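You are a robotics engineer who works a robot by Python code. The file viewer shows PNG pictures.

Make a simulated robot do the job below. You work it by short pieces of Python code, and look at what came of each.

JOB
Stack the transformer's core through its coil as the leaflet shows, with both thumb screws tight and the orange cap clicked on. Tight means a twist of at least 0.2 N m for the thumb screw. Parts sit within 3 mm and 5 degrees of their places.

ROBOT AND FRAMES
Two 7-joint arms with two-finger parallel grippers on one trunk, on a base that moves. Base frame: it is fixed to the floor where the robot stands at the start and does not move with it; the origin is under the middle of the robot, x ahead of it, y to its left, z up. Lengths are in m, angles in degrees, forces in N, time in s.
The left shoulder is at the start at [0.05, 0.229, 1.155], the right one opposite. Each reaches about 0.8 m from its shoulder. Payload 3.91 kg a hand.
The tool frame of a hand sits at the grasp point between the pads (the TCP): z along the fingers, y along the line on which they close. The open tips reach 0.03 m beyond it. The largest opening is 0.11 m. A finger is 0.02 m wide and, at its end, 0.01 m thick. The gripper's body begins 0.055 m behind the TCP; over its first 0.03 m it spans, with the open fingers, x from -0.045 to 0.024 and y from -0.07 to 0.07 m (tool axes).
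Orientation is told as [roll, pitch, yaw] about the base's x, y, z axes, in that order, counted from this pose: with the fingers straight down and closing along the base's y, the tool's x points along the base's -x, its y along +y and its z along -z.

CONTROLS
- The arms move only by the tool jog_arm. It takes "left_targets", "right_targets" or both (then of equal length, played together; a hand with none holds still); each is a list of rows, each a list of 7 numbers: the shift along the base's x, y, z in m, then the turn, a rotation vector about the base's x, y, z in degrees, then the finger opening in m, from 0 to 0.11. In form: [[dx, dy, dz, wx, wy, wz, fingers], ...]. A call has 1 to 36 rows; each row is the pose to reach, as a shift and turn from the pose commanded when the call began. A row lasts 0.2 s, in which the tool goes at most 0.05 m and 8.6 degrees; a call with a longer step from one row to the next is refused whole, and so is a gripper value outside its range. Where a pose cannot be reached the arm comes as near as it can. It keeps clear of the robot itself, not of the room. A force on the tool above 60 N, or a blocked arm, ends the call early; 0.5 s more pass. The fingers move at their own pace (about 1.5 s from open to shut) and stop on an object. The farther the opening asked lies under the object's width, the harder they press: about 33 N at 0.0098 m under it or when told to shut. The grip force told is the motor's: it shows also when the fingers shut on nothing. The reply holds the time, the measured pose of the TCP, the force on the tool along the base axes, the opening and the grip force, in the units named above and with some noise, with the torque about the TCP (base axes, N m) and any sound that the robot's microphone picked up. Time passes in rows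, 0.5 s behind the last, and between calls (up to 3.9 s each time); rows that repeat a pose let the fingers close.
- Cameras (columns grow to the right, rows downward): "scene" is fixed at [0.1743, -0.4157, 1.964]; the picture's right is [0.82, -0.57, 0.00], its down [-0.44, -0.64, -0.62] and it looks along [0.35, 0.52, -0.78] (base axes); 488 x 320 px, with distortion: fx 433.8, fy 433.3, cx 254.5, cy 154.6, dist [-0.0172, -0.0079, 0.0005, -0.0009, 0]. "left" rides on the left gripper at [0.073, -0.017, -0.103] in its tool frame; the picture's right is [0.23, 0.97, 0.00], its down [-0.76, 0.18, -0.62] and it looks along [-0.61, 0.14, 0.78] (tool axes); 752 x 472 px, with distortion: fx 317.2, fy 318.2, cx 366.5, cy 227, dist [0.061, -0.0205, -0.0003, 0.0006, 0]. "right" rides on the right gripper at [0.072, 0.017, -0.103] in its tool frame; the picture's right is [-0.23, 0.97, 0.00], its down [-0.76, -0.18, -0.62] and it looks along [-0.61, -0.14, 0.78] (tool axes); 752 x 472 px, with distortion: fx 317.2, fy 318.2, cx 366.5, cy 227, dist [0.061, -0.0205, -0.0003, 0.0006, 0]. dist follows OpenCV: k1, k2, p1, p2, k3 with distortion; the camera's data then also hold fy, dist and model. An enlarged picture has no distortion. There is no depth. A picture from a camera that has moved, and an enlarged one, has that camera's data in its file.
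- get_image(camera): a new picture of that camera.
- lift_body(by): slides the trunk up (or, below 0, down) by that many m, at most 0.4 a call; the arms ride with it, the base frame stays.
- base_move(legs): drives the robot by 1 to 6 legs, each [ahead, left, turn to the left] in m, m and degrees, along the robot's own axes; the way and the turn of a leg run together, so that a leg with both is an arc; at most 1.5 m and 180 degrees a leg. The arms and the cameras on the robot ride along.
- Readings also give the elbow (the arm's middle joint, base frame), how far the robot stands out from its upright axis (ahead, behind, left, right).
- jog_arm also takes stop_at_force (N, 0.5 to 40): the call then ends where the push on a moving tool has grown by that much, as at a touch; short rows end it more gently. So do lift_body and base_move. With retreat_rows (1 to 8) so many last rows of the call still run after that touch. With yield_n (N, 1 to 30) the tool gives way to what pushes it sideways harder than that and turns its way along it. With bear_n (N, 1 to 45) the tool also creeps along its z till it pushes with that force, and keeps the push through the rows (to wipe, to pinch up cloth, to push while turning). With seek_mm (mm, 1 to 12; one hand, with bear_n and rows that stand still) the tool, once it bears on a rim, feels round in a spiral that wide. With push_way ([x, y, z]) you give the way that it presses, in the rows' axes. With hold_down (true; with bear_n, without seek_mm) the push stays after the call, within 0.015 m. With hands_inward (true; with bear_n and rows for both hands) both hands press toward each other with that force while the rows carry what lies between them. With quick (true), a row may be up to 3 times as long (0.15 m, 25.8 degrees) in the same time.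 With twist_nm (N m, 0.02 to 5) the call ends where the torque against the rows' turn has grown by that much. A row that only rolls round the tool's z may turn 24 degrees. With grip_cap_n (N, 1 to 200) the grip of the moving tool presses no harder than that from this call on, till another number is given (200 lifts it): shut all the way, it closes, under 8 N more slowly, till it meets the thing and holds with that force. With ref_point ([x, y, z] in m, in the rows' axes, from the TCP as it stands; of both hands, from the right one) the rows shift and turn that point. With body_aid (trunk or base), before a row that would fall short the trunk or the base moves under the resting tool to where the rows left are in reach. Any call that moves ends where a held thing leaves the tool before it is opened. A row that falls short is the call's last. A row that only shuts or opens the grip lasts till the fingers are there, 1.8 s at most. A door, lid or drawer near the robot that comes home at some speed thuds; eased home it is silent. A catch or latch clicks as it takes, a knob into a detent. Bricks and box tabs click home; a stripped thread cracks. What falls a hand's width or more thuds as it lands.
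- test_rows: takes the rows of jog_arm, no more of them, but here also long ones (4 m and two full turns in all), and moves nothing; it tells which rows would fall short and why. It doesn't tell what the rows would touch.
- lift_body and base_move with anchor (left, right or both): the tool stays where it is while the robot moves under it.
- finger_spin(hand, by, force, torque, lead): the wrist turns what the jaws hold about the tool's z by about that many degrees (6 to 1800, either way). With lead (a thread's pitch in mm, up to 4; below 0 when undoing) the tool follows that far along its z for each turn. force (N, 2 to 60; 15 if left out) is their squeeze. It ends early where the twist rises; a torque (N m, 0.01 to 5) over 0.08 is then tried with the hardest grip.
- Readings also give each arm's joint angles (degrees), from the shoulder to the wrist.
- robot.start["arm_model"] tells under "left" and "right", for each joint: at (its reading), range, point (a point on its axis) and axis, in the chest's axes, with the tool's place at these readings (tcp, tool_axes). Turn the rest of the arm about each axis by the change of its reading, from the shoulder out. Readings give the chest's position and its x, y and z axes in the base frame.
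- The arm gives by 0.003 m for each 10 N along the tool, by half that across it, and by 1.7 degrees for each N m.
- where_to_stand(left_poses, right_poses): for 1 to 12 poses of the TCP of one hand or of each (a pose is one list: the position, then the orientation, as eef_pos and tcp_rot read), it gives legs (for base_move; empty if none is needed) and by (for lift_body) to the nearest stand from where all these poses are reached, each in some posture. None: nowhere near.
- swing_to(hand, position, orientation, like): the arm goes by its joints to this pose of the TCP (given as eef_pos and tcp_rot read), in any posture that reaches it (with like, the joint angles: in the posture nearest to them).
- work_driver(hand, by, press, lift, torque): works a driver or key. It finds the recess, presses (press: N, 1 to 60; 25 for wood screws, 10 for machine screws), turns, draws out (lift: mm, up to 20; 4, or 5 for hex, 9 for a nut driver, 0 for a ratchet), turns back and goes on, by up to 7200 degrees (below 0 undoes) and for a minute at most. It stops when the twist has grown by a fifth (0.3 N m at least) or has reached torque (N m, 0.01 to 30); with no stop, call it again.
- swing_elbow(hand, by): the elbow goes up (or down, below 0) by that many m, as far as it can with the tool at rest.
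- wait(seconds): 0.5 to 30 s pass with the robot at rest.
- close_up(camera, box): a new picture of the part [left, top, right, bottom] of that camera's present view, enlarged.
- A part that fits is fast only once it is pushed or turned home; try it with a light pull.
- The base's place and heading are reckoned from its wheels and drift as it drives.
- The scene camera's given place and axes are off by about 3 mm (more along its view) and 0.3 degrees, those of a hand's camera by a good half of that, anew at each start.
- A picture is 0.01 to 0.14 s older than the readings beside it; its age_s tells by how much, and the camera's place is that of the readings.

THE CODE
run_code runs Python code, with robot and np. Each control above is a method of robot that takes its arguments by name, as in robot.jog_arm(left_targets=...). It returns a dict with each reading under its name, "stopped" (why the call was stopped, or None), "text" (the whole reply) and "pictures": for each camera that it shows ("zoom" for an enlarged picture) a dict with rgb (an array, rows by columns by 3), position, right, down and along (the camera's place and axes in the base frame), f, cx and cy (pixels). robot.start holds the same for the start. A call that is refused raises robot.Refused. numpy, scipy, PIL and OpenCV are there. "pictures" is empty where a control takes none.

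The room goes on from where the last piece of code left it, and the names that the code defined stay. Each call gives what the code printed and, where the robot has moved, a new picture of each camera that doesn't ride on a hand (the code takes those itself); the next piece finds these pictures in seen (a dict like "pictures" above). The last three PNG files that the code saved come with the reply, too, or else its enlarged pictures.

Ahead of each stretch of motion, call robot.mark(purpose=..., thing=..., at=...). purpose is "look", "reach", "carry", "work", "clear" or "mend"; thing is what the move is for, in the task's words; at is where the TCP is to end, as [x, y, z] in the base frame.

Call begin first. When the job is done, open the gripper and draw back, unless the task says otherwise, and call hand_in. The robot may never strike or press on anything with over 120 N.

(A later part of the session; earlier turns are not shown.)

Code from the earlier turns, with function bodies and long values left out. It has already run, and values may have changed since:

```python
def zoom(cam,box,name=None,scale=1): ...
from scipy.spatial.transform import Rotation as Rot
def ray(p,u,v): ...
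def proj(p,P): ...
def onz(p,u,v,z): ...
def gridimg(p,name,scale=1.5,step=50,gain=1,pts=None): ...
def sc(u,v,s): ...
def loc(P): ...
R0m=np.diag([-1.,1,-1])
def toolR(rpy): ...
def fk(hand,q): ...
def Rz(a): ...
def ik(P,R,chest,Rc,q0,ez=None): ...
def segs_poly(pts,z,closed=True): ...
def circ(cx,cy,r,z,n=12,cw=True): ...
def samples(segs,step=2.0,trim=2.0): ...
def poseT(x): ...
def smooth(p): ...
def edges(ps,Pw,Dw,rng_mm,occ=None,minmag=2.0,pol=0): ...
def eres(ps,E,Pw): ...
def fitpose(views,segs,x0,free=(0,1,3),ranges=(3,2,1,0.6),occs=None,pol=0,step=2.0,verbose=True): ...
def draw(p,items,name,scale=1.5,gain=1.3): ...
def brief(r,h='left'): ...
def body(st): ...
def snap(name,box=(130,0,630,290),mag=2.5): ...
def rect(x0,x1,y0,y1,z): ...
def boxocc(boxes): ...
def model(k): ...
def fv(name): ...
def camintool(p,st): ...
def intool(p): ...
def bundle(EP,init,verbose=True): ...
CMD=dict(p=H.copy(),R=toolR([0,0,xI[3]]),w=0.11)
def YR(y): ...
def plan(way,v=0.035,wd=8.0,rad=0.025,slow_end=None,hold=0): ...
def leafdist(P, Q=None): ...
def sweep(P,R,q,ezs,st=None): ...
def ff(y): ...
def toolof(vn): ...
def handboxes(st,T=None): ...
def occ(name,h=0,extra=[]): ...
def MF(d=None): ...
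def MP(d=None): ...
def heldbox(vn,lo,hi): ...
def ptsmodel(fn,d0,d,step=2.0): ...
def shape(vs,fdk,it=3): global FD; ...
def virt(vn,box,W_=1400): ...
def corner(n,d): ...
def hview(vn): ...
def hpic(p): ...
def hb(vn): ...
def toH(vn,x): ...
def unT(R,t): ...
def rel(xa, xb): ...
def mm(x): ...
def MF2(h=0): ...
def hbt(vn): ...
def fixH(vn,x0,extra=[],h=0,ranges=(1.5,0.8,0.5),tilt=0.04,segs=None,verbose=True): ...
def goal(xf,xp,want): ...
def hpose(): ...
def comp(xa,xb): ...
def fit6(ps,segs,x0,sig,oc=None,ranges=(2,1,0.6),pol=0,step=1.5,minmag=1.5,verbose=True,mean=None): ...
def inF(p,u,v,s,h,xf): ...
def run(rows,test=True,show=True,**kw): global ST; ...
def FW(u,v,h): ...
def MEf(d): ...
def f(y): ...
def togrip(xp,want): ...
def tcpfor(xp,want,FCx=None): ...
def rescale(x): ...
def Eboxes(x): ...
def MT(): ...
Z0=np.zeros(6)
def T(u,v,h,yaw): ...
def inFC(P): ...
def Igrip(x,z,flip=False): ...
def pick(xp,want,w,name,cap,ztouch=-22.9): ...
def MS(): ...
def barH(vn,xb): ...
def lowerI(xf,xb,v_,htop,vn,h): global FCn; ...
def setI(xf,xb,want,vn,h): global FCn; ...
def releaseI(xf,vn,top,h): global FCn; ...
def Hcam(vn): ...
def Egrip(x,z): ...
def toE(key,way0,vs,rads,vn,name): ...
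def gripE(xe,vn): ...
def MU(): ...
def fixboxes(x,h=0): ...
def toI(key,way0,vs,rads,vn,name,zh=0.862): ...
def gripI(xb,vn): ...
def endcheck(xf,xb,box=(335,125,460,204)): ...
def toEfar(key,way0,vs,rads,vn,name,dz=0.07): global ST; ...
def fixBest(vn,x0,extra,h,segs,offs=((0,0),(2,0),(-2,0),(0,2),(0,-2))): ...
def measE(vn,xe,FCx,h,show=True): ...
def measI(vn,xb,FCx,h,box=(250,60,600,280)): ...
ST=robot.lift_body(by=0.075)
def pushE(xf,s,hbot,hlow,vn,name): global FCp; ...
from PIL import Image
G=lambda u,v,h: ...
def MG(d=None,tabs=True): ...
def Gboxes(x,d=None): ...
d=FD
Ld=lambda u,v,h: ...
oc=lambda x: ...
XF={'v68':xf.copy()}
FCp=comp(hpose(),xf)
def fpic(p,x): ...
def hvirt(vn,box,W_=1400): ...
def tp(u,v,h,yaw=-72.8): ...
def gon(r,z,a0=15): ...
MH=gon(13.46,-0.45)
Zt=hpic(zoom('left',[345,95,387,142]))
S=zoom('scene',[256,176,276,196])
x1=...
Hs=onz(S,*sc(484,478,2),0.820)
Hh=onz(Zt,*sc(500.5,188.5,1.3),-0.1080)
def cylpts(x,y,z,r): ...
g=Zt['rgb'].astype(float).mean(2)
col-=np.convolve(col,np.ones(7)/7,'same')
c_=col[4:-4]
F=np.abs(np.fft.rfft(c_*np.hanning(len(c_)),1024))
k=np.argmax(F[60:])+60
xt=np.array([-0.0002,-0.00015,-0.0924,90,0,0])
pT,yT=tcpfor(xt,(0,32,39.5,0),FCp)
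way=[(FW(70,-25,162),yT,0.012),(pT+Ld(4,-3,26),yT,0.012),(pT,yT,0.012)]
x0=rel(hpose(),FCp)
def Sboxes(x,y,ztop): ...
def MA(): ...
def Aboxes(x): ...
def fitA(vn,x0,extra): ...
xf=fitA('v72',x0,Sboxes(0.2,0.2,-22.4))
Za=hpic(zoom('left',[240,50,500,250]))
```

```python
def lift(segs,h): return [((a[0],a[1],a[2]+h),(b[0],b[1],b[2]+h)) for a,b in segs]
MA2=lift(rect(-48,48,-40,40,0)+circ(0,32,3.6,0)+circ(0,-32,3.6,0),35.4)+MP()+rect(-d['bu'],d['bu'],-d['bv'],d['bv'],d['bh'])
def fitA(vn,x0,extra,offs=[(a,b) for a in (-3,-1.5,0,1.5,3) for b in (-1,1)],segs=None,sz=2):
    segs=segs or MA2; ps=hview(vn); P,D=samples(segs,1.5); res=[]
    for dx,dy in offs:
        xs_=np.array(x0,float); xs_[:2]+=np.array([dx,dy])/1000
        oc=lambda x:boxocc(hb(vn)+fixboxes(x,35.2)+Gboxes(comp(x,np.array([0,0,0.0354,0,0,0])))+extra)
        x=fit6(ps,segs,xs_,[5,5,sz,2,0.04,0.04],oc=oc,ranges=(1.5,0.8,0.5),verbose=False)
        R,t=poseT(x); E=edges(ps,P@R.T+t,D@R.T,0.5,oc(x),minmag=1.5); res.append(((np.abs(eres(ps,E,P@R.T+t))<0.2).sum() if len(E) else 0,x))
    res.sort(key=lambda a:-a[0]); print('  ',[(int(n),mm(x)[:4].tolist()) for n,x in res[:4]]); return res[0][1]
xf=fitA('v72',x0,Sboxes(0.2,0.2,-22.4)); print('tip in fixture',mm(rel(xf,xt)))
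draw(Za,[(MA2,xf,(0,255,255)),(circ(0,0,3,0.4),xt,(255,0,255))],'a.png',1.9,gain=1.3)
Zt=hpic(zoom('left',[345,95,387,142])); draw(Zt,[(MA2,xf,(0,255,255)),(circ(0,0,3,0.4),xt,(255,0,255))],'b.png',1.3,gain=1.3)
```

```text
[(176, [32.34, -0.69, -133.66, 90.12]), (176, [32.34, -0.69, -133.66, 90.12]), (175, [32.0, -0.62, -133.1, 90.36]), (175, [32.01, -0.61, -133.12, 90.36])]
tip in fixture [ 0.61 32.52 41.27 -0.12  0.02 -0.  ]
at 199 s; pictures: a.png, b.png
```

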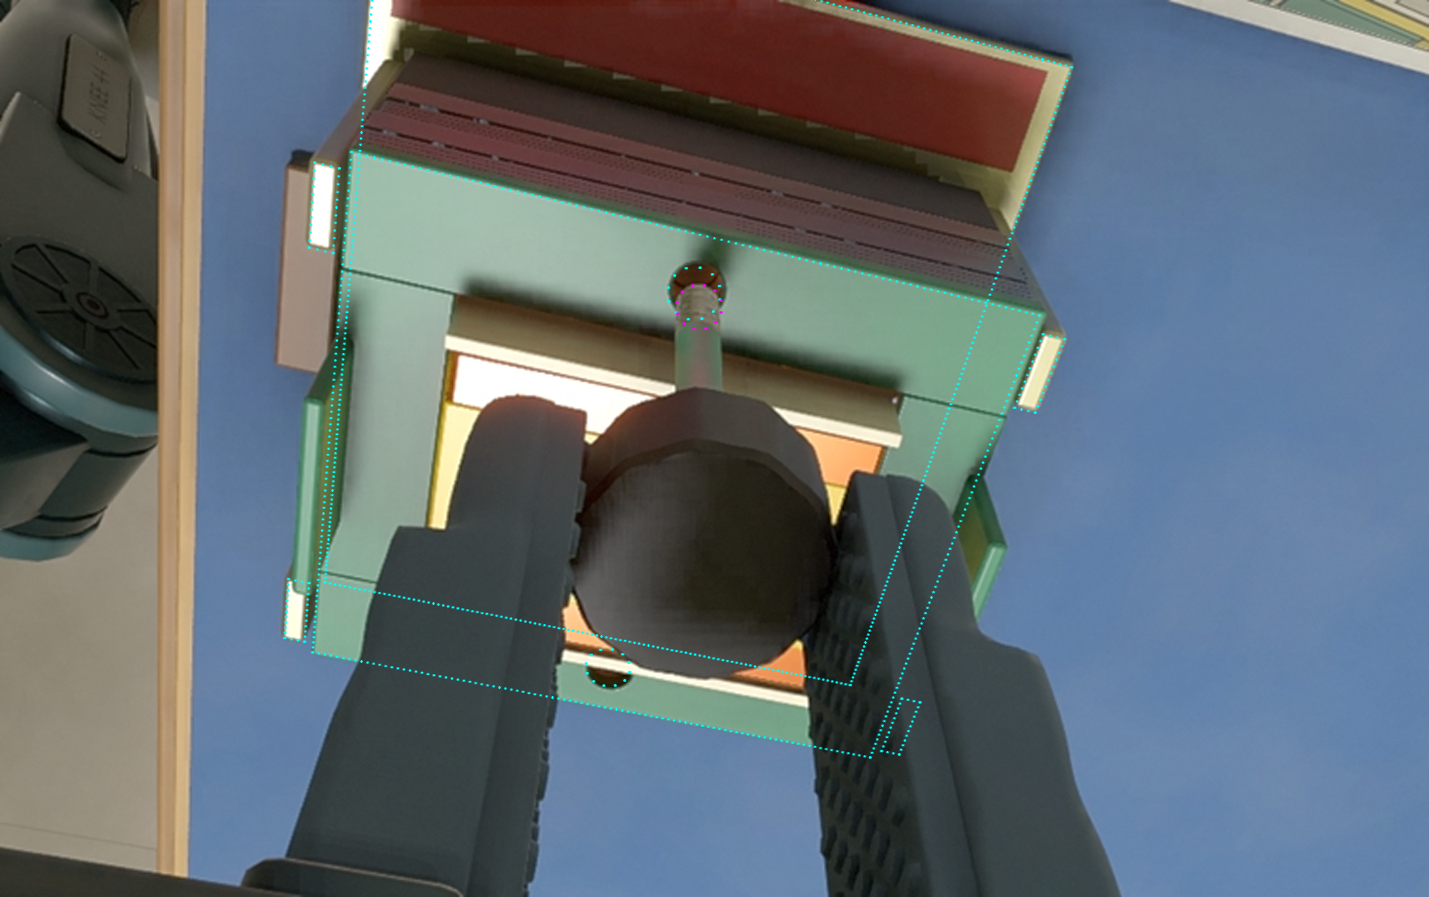

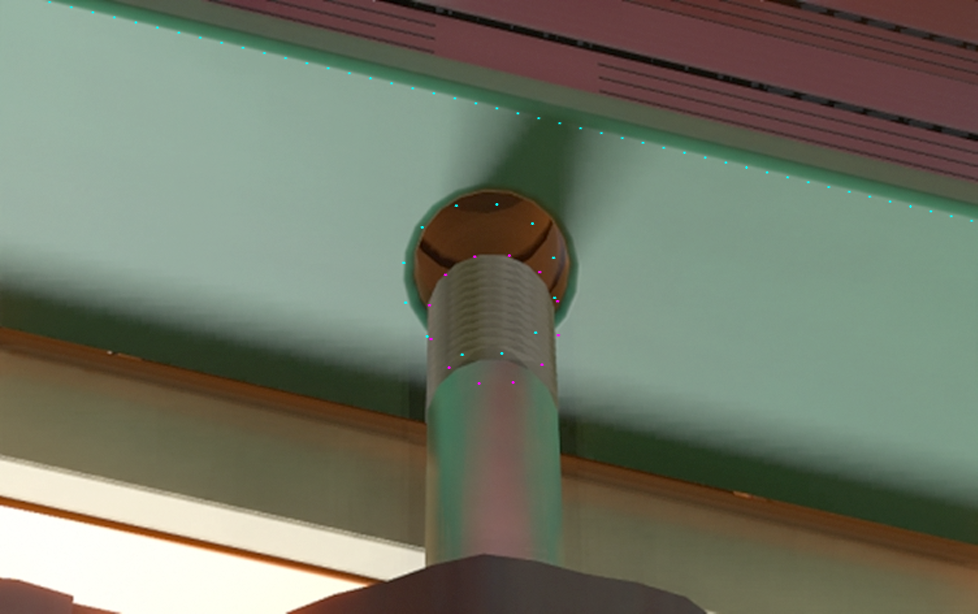

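```python
FCp=comp(hpose(),xf)
pa=CMD['p'].copy(); Ra=CMD['R']
r=run(plan([(pa+Ld(-0.2,-0.1,-4),Ra,0.012),(pa+Ld(-0.2,-0.1,-11),Ra,0.012),(pa+Ld(-0.2,-0.1,-36),Ra,0.012),(pa+Ld(-0.2,-0.1,-43),Ra,0.012)],v=[0.003,0.002,0.004,0.002],rad=0),stop_at_force=5)
print('sunk',(pa-CMD['p'])[2]*1000)
snap('v73',(190,0,570,280))
x0=rel(hpose(),FCp); x0[4:]=0
xf=fitA('v73',x0,Sboxes(0.2,0.2,-22.4),offs=[(-1,0),(0,0),(1,0),(0,1),(0,-1)]); print('tip in fixture',mm(rel(xf,xt)))
x1=fit6(hview('v73'),MH,np.array([0,0,-0.0226,0,0,0]),[3,3,0.7,3,0.01,0.01],oc=lambda x:boxocc(hb('v73')),ranges=(1.0,0.6,0.4)); print('head in hand',mm(x1))
Za=hpic(zoom('left',[240,50,500,250])); draw(Za,[(MA2,xf,(0,255,255)),(MH,x1,(255,0,255))],'a.png',1.9,gain=1.6)
```

```text
t 202.5 stop stopped in row 16 (left hand): the force on the tool changed by as much as was asked; the commanded pose now lies on the row's line, as far along as the tool got pos [0.4077, 0.3337, 0.9034] loc [  6.7  29.7 903.4] rot [-0.2, 0.2, -72.8] F [0.0, -0.1, -0.2] T [0.0, 0.02, 0.02] w 0.0252 g 23.0
   q [34.9, 114.4, -93.5, 130.8, 64.3, -35.8, -25.7] elbow [ -81.  175. 1345.] chest [0.1328, -0.0528, 1.2532]
   rows 16 meas-cmd [ 0.9 -0.6 -0.4]
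sunk 43.000000000000036
   [(151, [32.39, 0.54, -90.13, 90.5]), (151, [32.38, 0.54, -90.13, 90.5]), (151, [32.39, 0.54, -90.13, 90.5]), (151, [32.39, 0.54, -90.13, 90.5])]
tip in fixture [-0.41 32.59 -2.27 -0.5   0.01  0.  ]
  fit n 20 med 0.14 inl 0.60
head in hand [  0.17   0.49 -22.51  -0.27   0.    -0.  ]
at 203 s; pictures: scene, a.png
```

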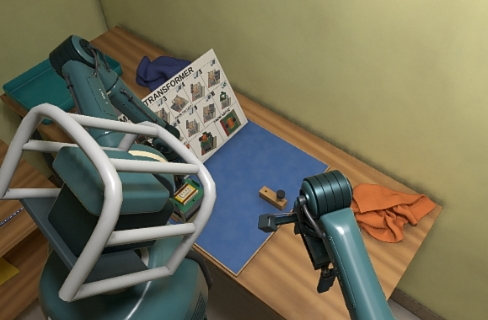

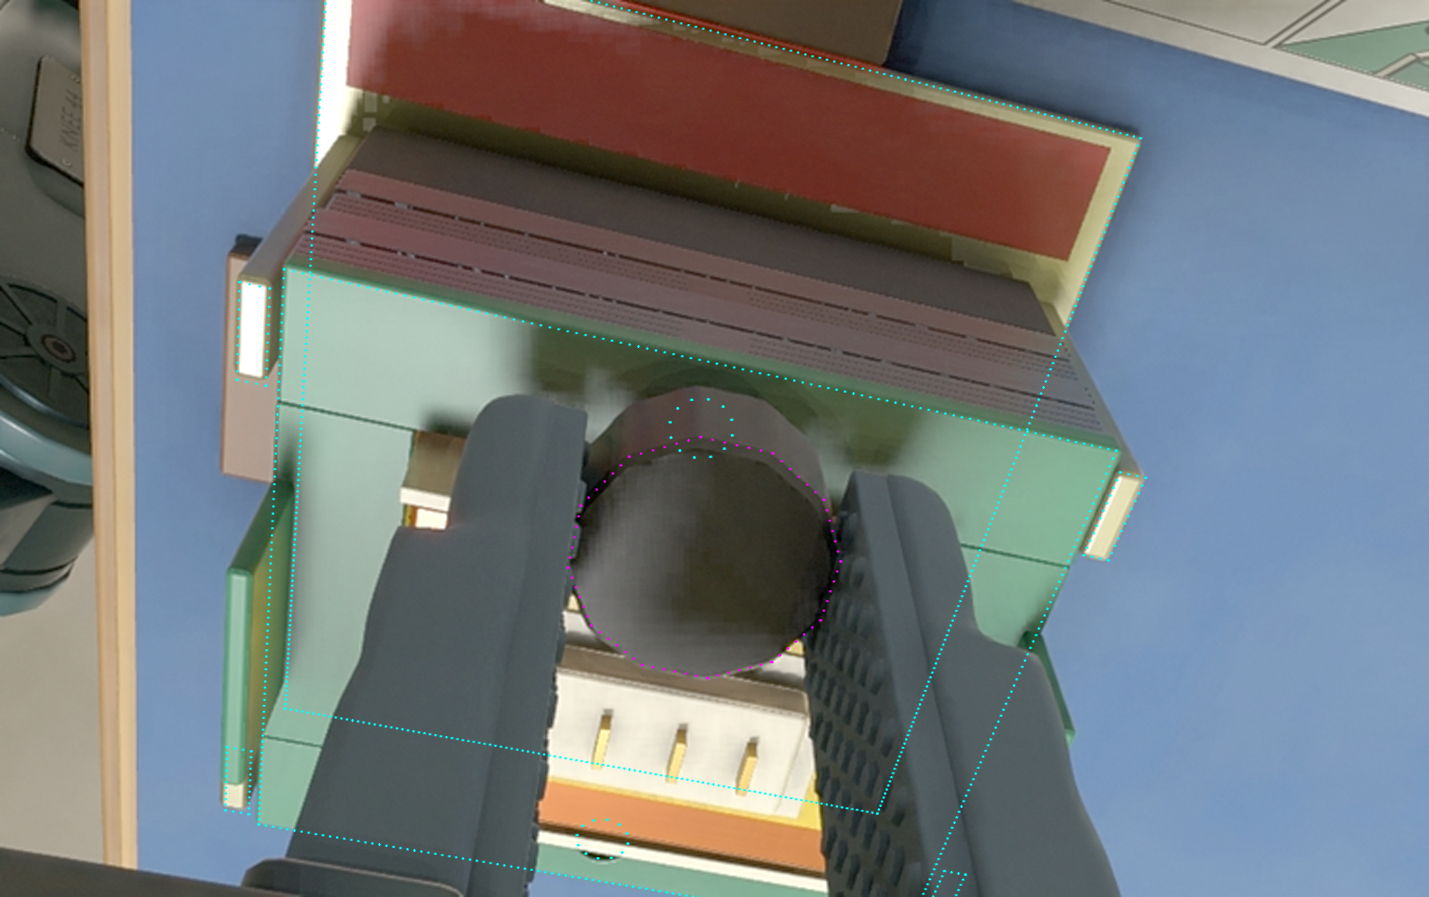

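```python
FCp=comp(hpose(),xf)
robot.mark(purpose='work',thing='start the first thumb screw in its thread',at=list(CMD['p']-[0,0,0.001]))
before=dict(ST)
r=robot.finger_spin(hand='left',by=360,force=15,lead=1.0); ST=r
print(r['text'])
snap('v74',(190,0,570,280))
Za=hpic(zoom('left',[240,50,500,250])); gridimg(Za,'a.png',1.9,gain=1.6)
```

```text
time: 220.0
left_eef_pos: [0.4067, 0.3346, 0.9038]
left_tcp_rot: [0.3, 0.4, 107.1]
left_contact_force: [-0.1, 0.2, 0.5]
left_mean force: [-0.02, -0.22, 0.23]
left_torque: [0.01, 0.02, 0.01]
left_gripper_width: 0.0394
left_gripper_force: 0.0
left_joint angles: [-35.7, 127.9, -50.1, 130.3, -13.1, -10.2, -108.7]
left_elbow: [0.44, 0.3526, 1.3912]
right_eef_pos: [0.4587, -0.1861, 1.2449]
right_tcp_rot: [-0.1, 0.0, -18.2]
right_contact_force: [-0.5, -0.7, -0.1]
right_mean force: [-0.18, 0.21, -0.07]
right_torque: [0.0, 0.01, -0.02]
right_gripper_width: 0.1095
right_gripper_force: 0.1
right_joint angles: [103.1, 18.0, -70.1, 104.3, -71.0, 109.3, -88.1]
right_elbow: [0.3608, -0.4526, 1.3314]
trunk travel left (down, up): [-0.473, 0.03]
robot x, y, heading: [0.1338, -0.0539, -18.0]
stands out: [0.409, 0.295, 0.55, 0.368]
chest position: [0.1325, -0.0539, 1.2541]
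chest axes: [[0.9503, -0.3113, 0.0], [0.3113, 0.9503, 0.0], [0.0, 0.0, 1.0]]
fingers rolled: 360.0
strokes: 3
at 220 s; pictures: scene, a.png
```

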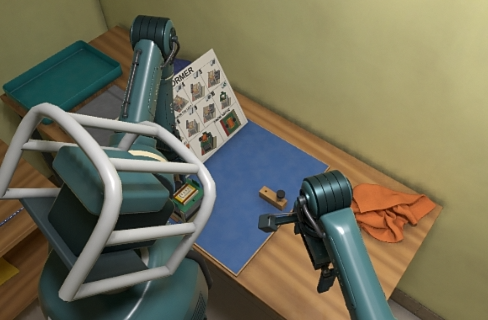

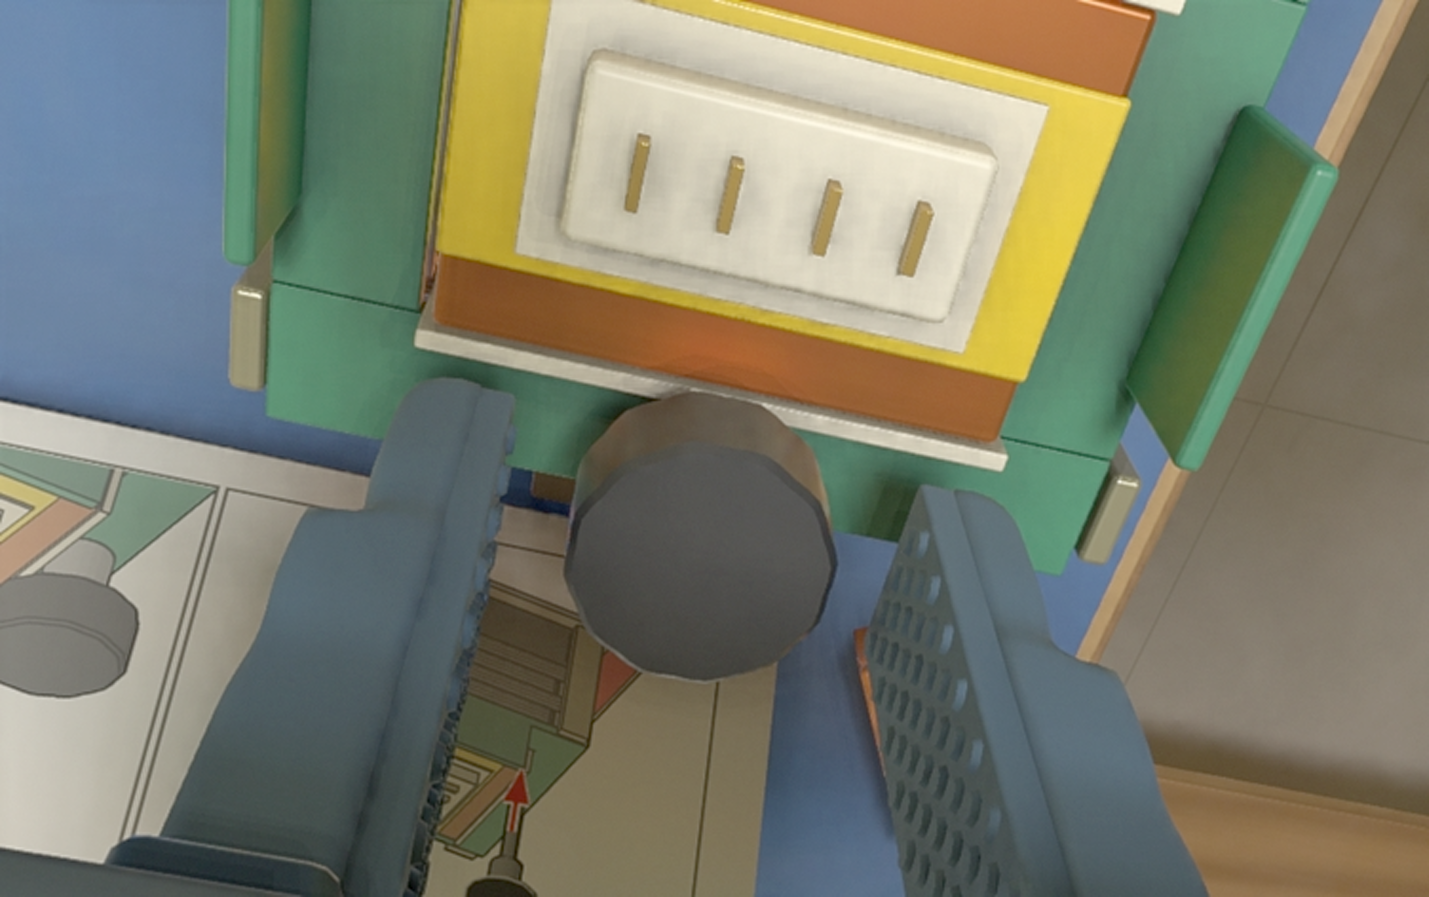

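```python
def resync(r,yaw=None,w=None):
    CMD['p']=np.array(r['left_eef_pos']); CMD['R']=YR(r['left_tcp_rot'][2] if yaw is None else yaw); CMD['w']=r['left_gripper_width'] if w is None else w
pc=CMD['p'].copy(); resync(r,106.75); print((CMD['p']-pc)*1000)
x0=rel(hpose(),FCp); x0[4:]=0; print(mm(x0))
def fitU(vn,x0,extra,offs=[(a,b) for a in (-1.5,0,1.5) for b in (-1.2,0,1.2)]):
    return fitA(vn,x0,extra,offs=offs,segs=MU()+lift(rect(-48,48,-40,40,0),35.4))
xf=fitU('v74',x0,Sboxes(0,0,-23))
def fitHead(vn,x,sz=1.5):
    best=None
    for a in (0,10,20):
        x_=np.array(x,float); x_[3]=a
        y=fit6(hview(vn),MH,x_,[2,2,sz,10,0.01,0.01],oc=lambda x:boxocc(hbt(vn)),ranges=(1.2,0.6,0.4),step=0.7,verbose=False)
        P,D=samples(MH,0.7); R,t=poseT(y); E=edges(hview(vn),P@R.T+t,D@R.T,0.4,boxocc(hbt(vn)),minmag=1.5); n=(np.abs(eres(hview(vn),E,P@R.T+t))<0.12).sum() if len(E) else 0
        if best is None or n>best[0]: best=(n,y,len(P))
    print('  head inliers',best[0],best[2]); return best[1]
x1=fitHead('v74',np.array([0,0,-0.023,0,0,0])); print('head in hand',mm(x1),'in fixture',mm(rel(xf,x1)),'tcp',mm(rel(xf,Z0)))
draw(Za,[(MU(),xf,(0,255,255)),(MH,x1,(255,0,255))],'a.png',1.9,gain=1.3)
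```

```text
[-0.1434  0.3478 -0.032 ]
[-32.76  -0.58 -90.1  -89.51   0.     0.  ]
   [(170, [-31.74, -0.6, -88.84, -89.53]), (170, [-31.74, -0.6, -88.84, -89.53]), (170, [-31.74, -0.6, -88.85, -89.53]), (142, [-33.11, -0.07, -90.28, -89.44])]
  head inliers 43 60
head in hand [  0.07   0.18 -21.58   0.61   0.    -0.  ] in fixture [-0.51 31.82 67.26 90.14  0.    0.  ] tcp [-0.33 31.75 88.84 89.53  0.    0.  ]
at 220 s; pictures: a.png
```

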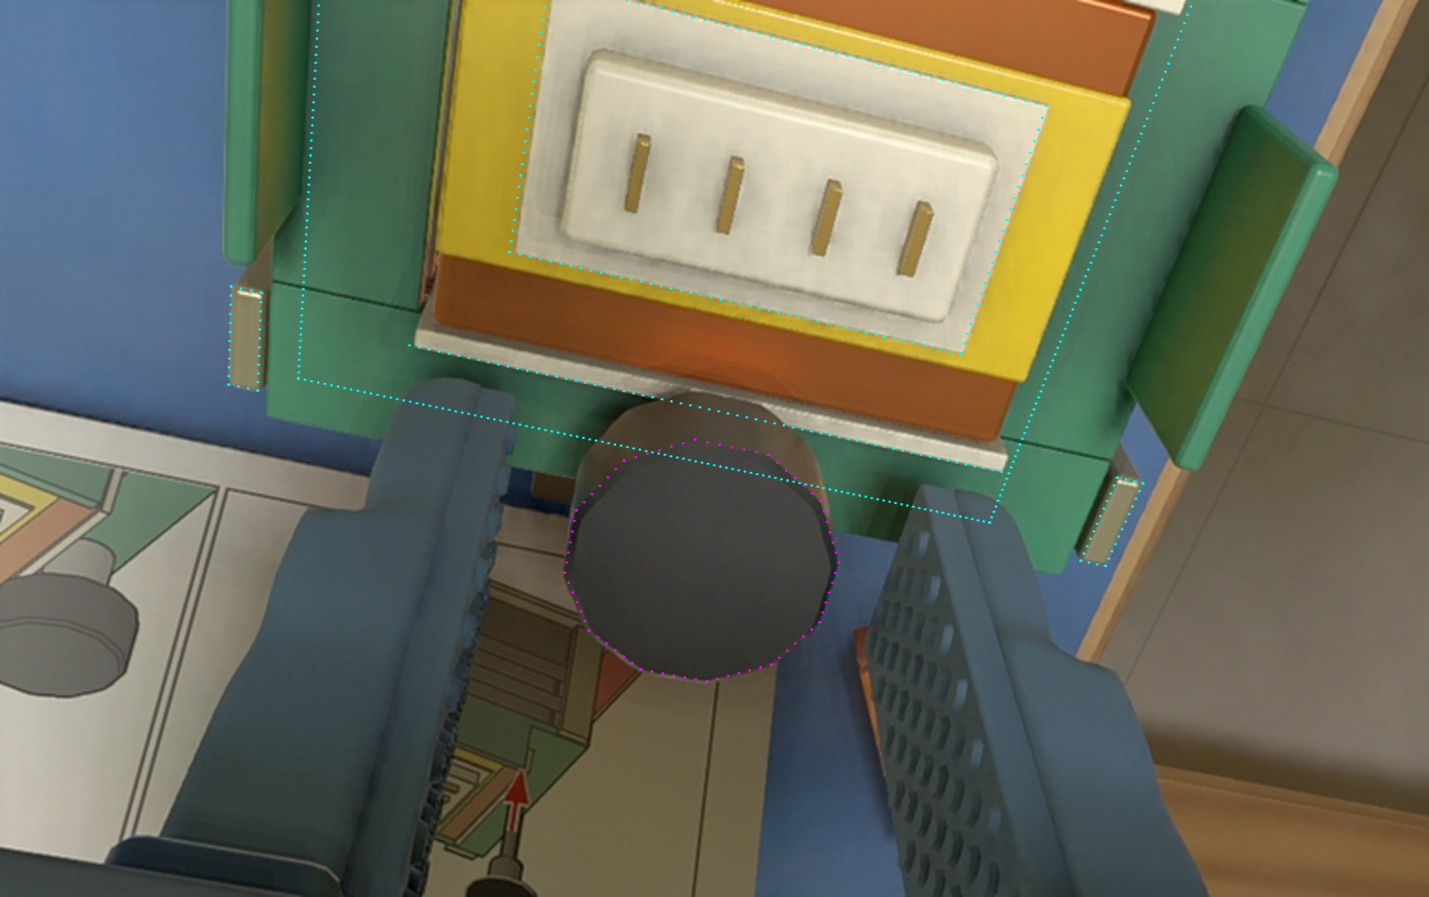

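```python
XF['v74']=xf.copy(); FCp=comp(hpose(),xf)
Pf=hpic(robot.get_image(camera='left')['pictures']['left']); R_,t_=poseT(xf)
print(proj(Pf,[t_+R_@np.array([0,-0.032,0.0354])]))
Image.fromarray(Pf['rgb']).save('b.png')
Zb=hpic(zoom('left',[340,0,430,50])); gridimg(Zb,'a.png',1.5,gain=1.8)
zoom('scene',[172,172,212,212],'c.png',1.5)
```

```text
[[401.4857  -4.2365]]
at 220 s; pictures: b.png, a.png, c.png
```

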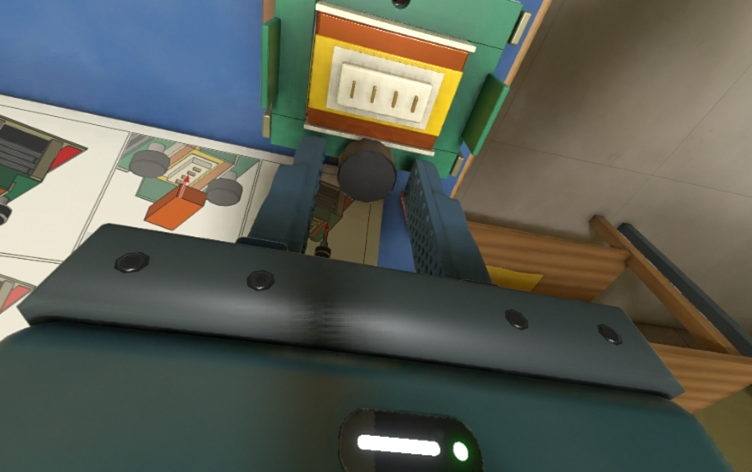

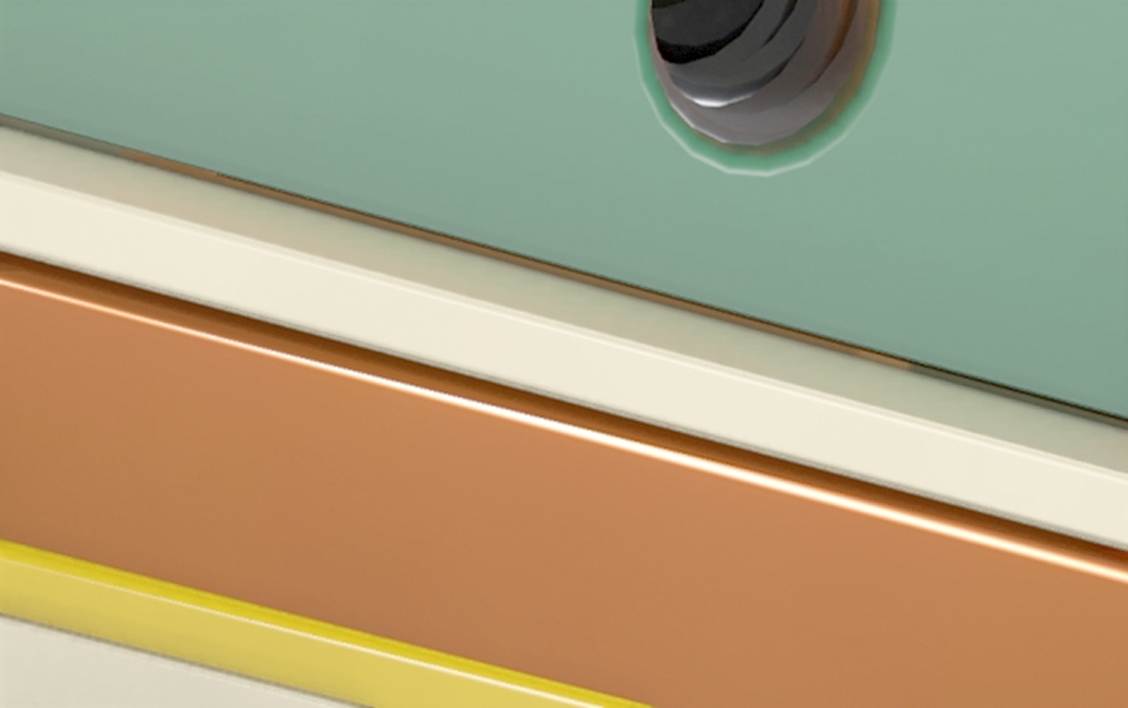

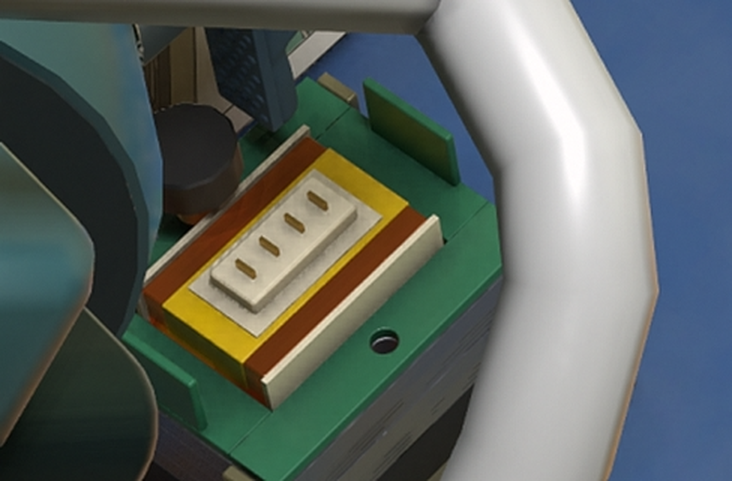

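```python
pR=np.array([0.6539,0.1381,0.8835]); yR=-74.09-60
robot.mark(purpose='reach',thing='second thumb screw',at=list(pR))
way=[(CMD['p']+[0,0,0.022],106.75+6,0.04),(pR+Ld(-14,18,30),yR-6+360,0.046),(pR+[0,0,0.013],yR+360,0.046)]
rows=plan(way,v=[0.011,0.035,0.012],wd=8.3,rad=[0.006,0.012]); print(len(rows))
r=run(rows)
snap('v75',(270,60,470,260))
x1=fitHead('v75',np.array([0,0,-0.0356,0,0,0]),0.5); print(mm(x1))
Za=hpic(zoom('left',[280,70,450,230])); draw(Za,[(MH,x1,(255,0,255))],'a.png',1.5,gain=1.8)
```

```text
19
t 224.9 stop None pos [0.6549, 0.1366, 0.8959] loc [ 183.4 -232.4  895.9] rot [0.2, 0.4, -133.9] F [-0.2, 0.4, 1.1] T [-0.01, 0.01, -0.01] w 0.0463 g 0.0
   q [-67.0, 140.7, 17.0, 96.4, 111.8, -32.9, -82.4] elbow [ 104.  -78. 1333.] chest [0.1325, -0.0544, 1.2553]
   rows 19 meas-cmd [ 1.  -1.5 -0.6]
  head inliers 25 60
[  0.82   0.34 -35.59  22.25   0.     0.  ]
at 225 s; pictures: scene, a.png
```

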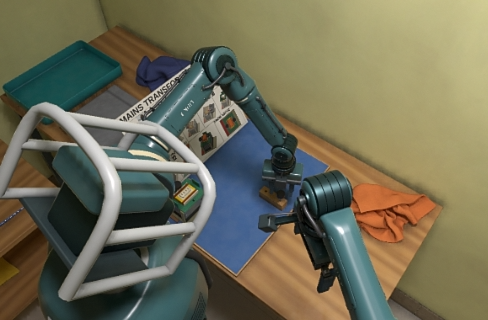

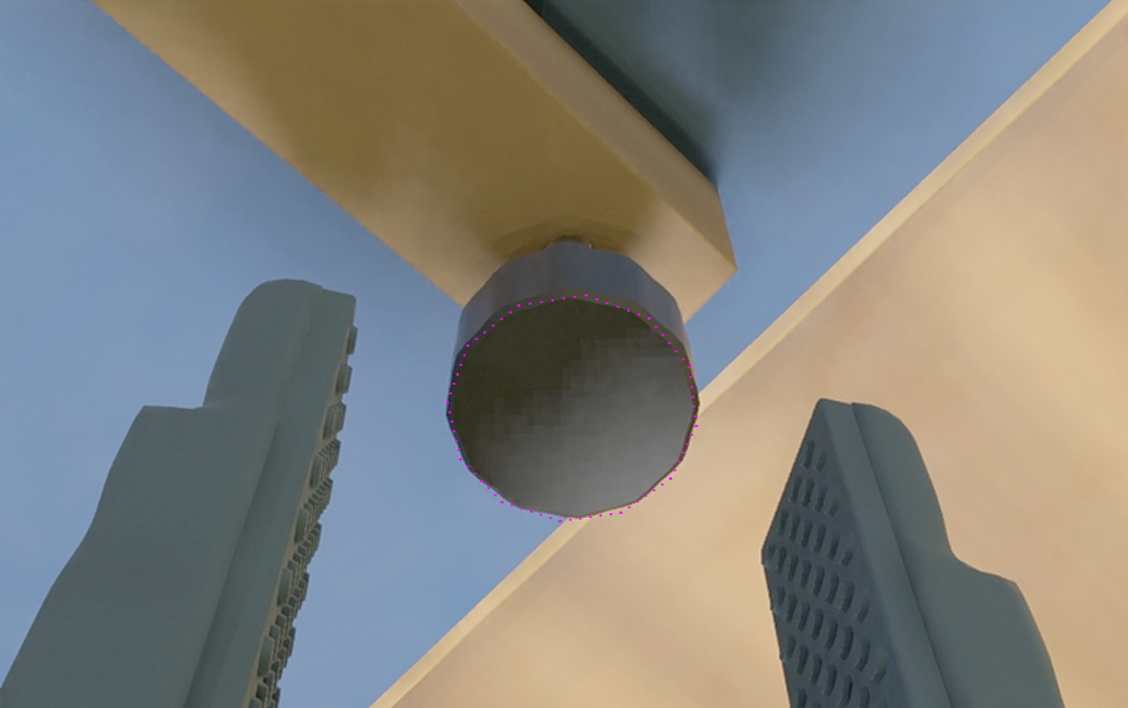

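```python
V3=[(576,519),(636,503),(682,463),(700,405),(688,349),(640,304),(571,288),(505,305),(460,350),(446,410),(466,468),(516,506)]
P=np.array([onz(Za,*sc(*v,1.5),-0.0359) for v in V3])*1000; c=P.mean(0); print(np.round(c,2),np.round(np.linalg.norm(P-c,axis=1).mean(),2),np.round((np.degrees(np.arctan2(*(P-c)[:,[1,0]].T))%30).mean(),1))
Rh=CMD['R']@R0m
p=CMD['p']+Rh@np.array([c[0],c[1],-12.9])/1000; R=CMD['R']
p1=p.copy(); p1[2]=CMD['p'][2]-0.004
r=run(plan([(p1,R,0.042),(p,R,0.036)],v=[0.004,0.005],rad=0.001),stop_at_force=4); assert r and not r['stopped']
snap('v76',(270,60,470,260))
x1=fit6(hview('v76'),MH,np.array([0,0,-0.0226,0,0,0]),[3,3,0.3,1,0.01,0.01],oc=lambda x:boxocc(hbt('v76')),ranges=(1.2,0.7,0.4),step=0.7); print(mm(x1))
Za=hpic(zoom('left',[280,70,450,230])); draw(Za,[(MH,x1,(255,0,255))],'a.png',1.5,gain=1.8)
```

```text
[  0.15   0.39 -35.9 ] 13.66 14.2
TEST: left hand would fall short: row 4 (row 4: joint 1, 2 at its end (1 is at the shoulder); short by 0.004 m and 0.0 degrees; another posture of the arm reaches the last pose; with body_aid the robot looks for a place from which the rows are in reach)
Traceback (most recent call last):
  File "code135", line 6, in <module>
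    r=run(plan([(p1,R,0.042),(p,R,0.036)],v=[0.004,0.005],rad=0.001),stop_at_force=4); assert r and not r['stopped']
                                                                                              ^^^^^^^^^^^^^^^^^^^^^^
AssertionError
at 225 s; pictures: scene
```

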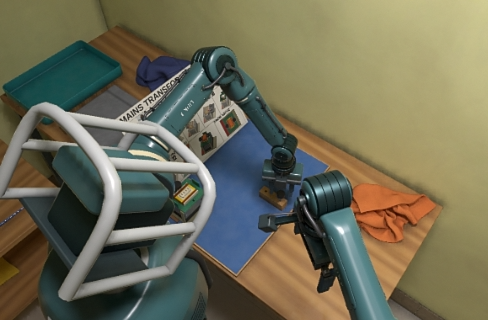

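```python
robot.mark(purpose='reach',thing='second thumb screw (elbow down to free the shoulder)',at=list(pR))
r=robot.swing_elbow(hand='left',by=-0.12); ST=r; brief(r); print([l for l in r['text'].split('\n') if not l.startswith(('time','left_','right_','trunk','robot x','stands','chest'))])
snap('v76',(270,60,470,260))
x1=fit6(hview('v76'),MH,np.array([0,0.0004,-0.0355,-0.8,0,0]),[3,3,0.3,1,0.01,0.01],oc=lambda x:boxocc(hbt('v76')),ranges=(2,1.2,0.7,0.4),step=0.7); print(mm(x1))
Za=hpic(zoom('left',[280,70,450,230])); draw(Za,[(MH,x1,(255,0,255))],'a.png',1.5,gain=1.8)
```

```text
t 225.4 stop None pos [0.6549, 0.1365, 0.8959] loc [ 183.4 -232.5  895.9] rot [0.2, 0.4, -133.9] F [-0.5, 0.3, 0.6] T [0.0, 0.02, 0.03] w 0.0463 g 0.0
   q [-67.0, 140.7, 17.0, 96.4, 111.8, -32.9, -82.4] elbow [ 104.  -78. 1333.] chest [0.1325, -0.0544, 1.2553]
['left hand out of reach, approached as far as the arm can: row 1']
  fit n 60 med 0.26 inl 0.50
[  0.38   0.11 -35.46  -0.78   0.    -0.  ]
at 225 s; pictures: scene, a.png
```

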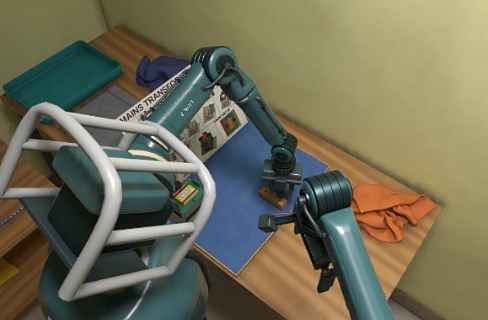

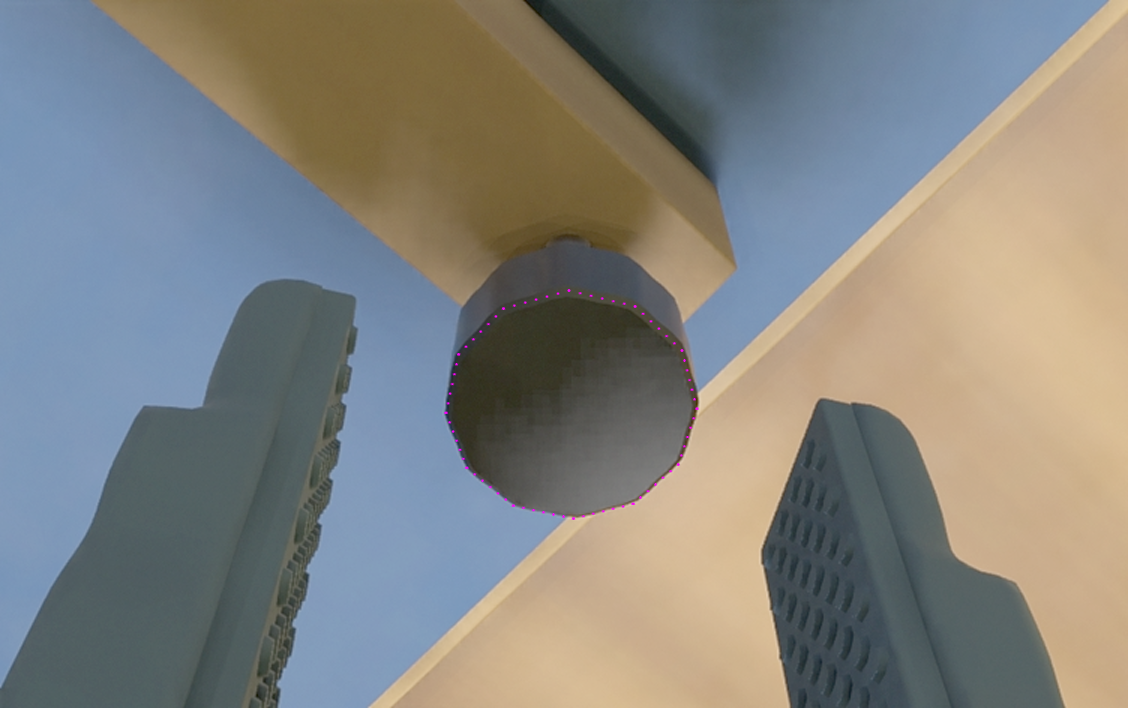

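```python
ch,Rc=body(ST); q0=np.array(ST['left_joint angles'])
def selfmotion(q0,sgn,n=14,stepdeg=10):
    p0,R0,_=fk('left',q0); q=q0.copy(); out=[]
    def e(q):
        p,R,_=fk('left',q); return np.r_[(p-p0)*10,Rot.from_matrix(R@R0.T).as_rotvec()]
    prev=None
    for k in range(n*5):
        J=np.stack([(e(q+np.eye(7)[i]*1e-3)-e(q))/1e-3 for i in range(7)],1); nv=np.linalg.svd(J)[2][-1]
        if prev is None: nv*=sgn*np.sign(nv[0])
        elif nv@prev<0: nv=-nv
        prev=nv; q=q+nv*stepdeg/5
        for _ in range(2): q=q-np.linalg.pinv(J)@e(q)
        if k%5==4: out.append((np.round(q),np.round(loc(Rc@fk('left',q)[2][3]+ch)*1000)))
    return out
for sg in (1,-1):
    print(sg)
    for q,e_ in selfmotion(q0,sg,n=18 if sg>0 else 4,stepdeg=12): print('  ',q,e_)
```

```text
1
   [-66. 145.  12.  96. 119. -29. -86.] [  99. -101. 1344.]
   [-65. 149.   8.  96. 128. -25. -92.] [  96. -120. 1352.]
   [-64. 153.   4.  96. 136. -22. -98.] [  93. -136. 1357.]
   [ -64.  156.    1.   96.  145.  -20. -104.] [  90. -151. 1361.]
   [ -64.  158.   -1.   96.  154.  -19. -111.] [  86. -164. 1363.]
   [ -64.  161.   -3.   96.  163.  -18. -119.] [  83. -175. 1364.]
   [ -64.  163.   -5.   96.  172.  -18. -126.] [  79. -186. 1365.]
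   [ -65.  165.   -7.   96.  181.  -17. -133.] [  76. -197. 1365.]
   [ -65.  167.   -9.   96.  190.  -18. -141.] [  72. -207. 1365.]
   [ -65.  170.  -11.   96.  199.  -18. -148.] [  68. -218. 1364.]
   [ -66.  172.  -13.   96.  208.  -19. -155.] [  64. -229. 1362.]
   [ -67.  175.  -16.   96.  217.  -21. -162.] [  58. -242. 1360.]
   [ -68.  178.  -19.   96.  226.  -23. -169.] [  51. -256. 1356.]
   [ -69.  181.  -22.   96.  235.  -26. -175.] [  43. -272. 1350.]
   [ -71.  185.  -26.   96.  243.  -30. -180.] [  33. -289. 1341.]
   [ -73.  189.  -31.   96.  251.  -34. -183.] [  21. -308. 1328.]
   [ -76.  194.  -37.   96.  257.  -40. -186.] [   8. -326. 1312.]
   [ -80.  198.  -43.   96.  263.  -46. -187.] [  -6. -342. 1293.]
-1
   [-69. 136.  23.  96. 105. -38. -80.] [ 103.  -58. 1319.]
   [-73. 131.  30.  96.  99. -43. -78.] [ 102.  -38. 1302.]
   [-77. 127.  38.  96.  94. -48. -77.] [ 100.  -21. 1285.]
   [-82. 124.  46.  96.  90. -52. -77.] [  98.   -7. 1268.]
at 225 s; pictures: none, as the robot has not moved
```

```python
robot.mark(purpose='reach',thing='second thumb screw',at=list(pR))
r=robot.lift_body(by=-0.013); ST=r; brief(r); CMD['p']=CMD['p']+[0,0,-0.013]
snap('v77',(270,60,470,260))
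x1=fit6(hview('v77'),MH,np.array([0.0003,0.0003,-0.0225,-0.8,0,0]),[3,3,0.3,1,0.01,0.01],oc=lambda x:boxocc(hbt('v77')),ranges=(1.5,0.7,0.4),step=0.7); print(mm(x1))
Za=hpic(zoom('left',[280,70,450,230])); draw(Za,[(MH,x1,(255,0,255))],'a.png',1.5,gain=1.8)
print(robot.test_rows(left_targets=[[0,0,0,0,0,0,0.012]]+plan([(CMD['p']+[0,0,0.045],CMD['R'],0.012)],v=0.009))['text'])
```

```text
t 226.2 stop None pos [0.6547, 0.1387, 0.8828] loc [ 183.9 -230.3  882.8] rot [0.2, 0.4, -133.9] F [-0.4, 0.3, 0.4] T [0.02, 0.02, 0.02] w 0.0463 g 0.2
   q [-66.9, 141.5, 16.0, 96.2, 113.3, -32.1, -83.3] elbow [  99.  -84. 1322.] chest [0.1308, -0.0539, 1.2432]
  fit n 59 med 0.25 inl 0.51
[  1.04   0.19 -22.44  -0.79   0.    -0.  ]
every row is in reach
at 226 s; pictures: scene, a.png
```

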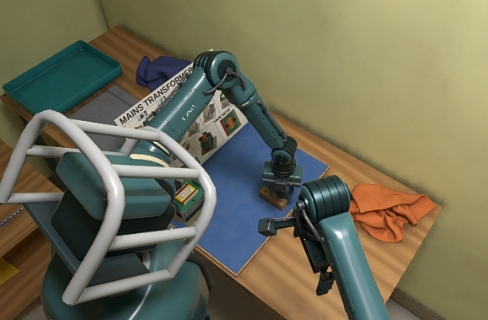

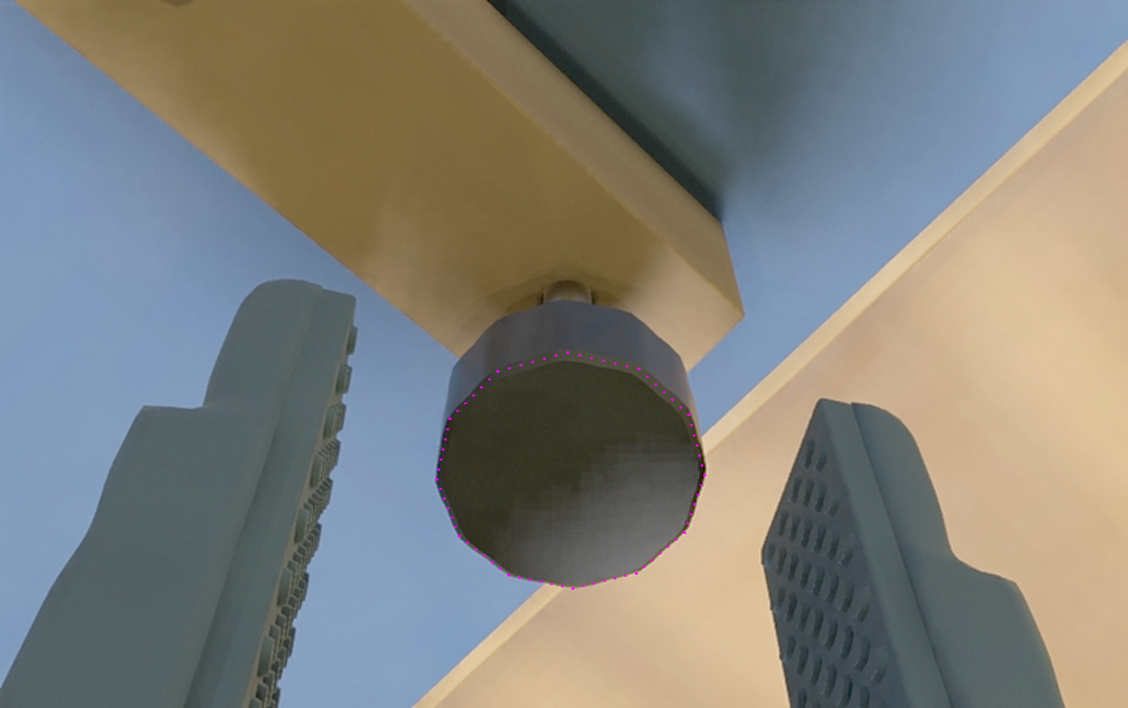

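```python
Rh=CMD['R']@R0m; dd=Rh@np.array([0.0009,0,0])
r=run([[*dd,0,0,0,0.036],[*dd,0,0,0,0.012]],grip_cap_n=25); assert r
robot.mark(purpose='carry',thing='second thumb screw to the right hole',at=list(FW(0,-32,90)))
r=run(plan([(CMD['p']+[0,0,0.045],CMD['R'],0.012)],v=0.009)); assert r
snap('v78',(270,30,470,230))
x1=fit6(hview('v78'),MH,np.array([0.0003,0.0003,-0.0225,0,0,0]),[3,3,0.3,1,0.01,0.01],oc=lambda x:boxocc(hbt('v78')),ranges=(1.2,0.7,0.4),step=0.7); print(mm(x1))
Za=hpic(zoom('left',[300,70,430,210])); draw(Za,[(MH,x1,(255,0,255))],'a.png',1.6,gain=1.8)
Zt=hpic(zoom('left',[345,95,387,142])); draw(Zt,[(circ(0,0,3,0.4),xt,(255,0,255))],'b.png',1.3,gain=1.3)
S=zoom('scene',[266,178,296,208]); gridimg(S,'c.png',1.6,gain=1.6)
```

```text
t 227.5 stop None pos [0.6551, 0.1369, 0.8837] loc [ 183.7 -232.2  883.7] rot [0.4, 0.5, -133.8] F [0.1, -0.3, 0.5] T [-0.01, 0.02, 0.02] w 0.0256 g 23.4
   q [-66.8, 141.6, 16.0, 96.4, 113.1, -31.9, -83.0] elbow [ 102.  -86. 1319.] chest [0.1309, -0.0539, 1.2432]
   rows 2 meas-cmd [ 1.8 -0.6  0.2]
t 229.1 stop None pos [0.6548, 0.138, 0.9276] loc [ 183.8 -231.   927.6] rot [0.4, 0.5, -133.8] F [-0.5, 0.4, -0.4] T [0.02, -0.01, 0.01] w 0.0256 g 22.6
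   q [-59.3, 137.4, 17.6, 100.6, 111.2, -39.2, -82.5] elbow [  91.  -53. 1345.] chest [0.131, -0.0539, 1.2428]
   rows 6 meas-cmd [ 1.5  0.5 -0.9]
  fit n 54 med 0.22 inl 0.54
[  0.35   0.87 -22.52   0.01  -0.     0.  ]
at 229 s; pictures: scene, a.png, b.png, c.png
```

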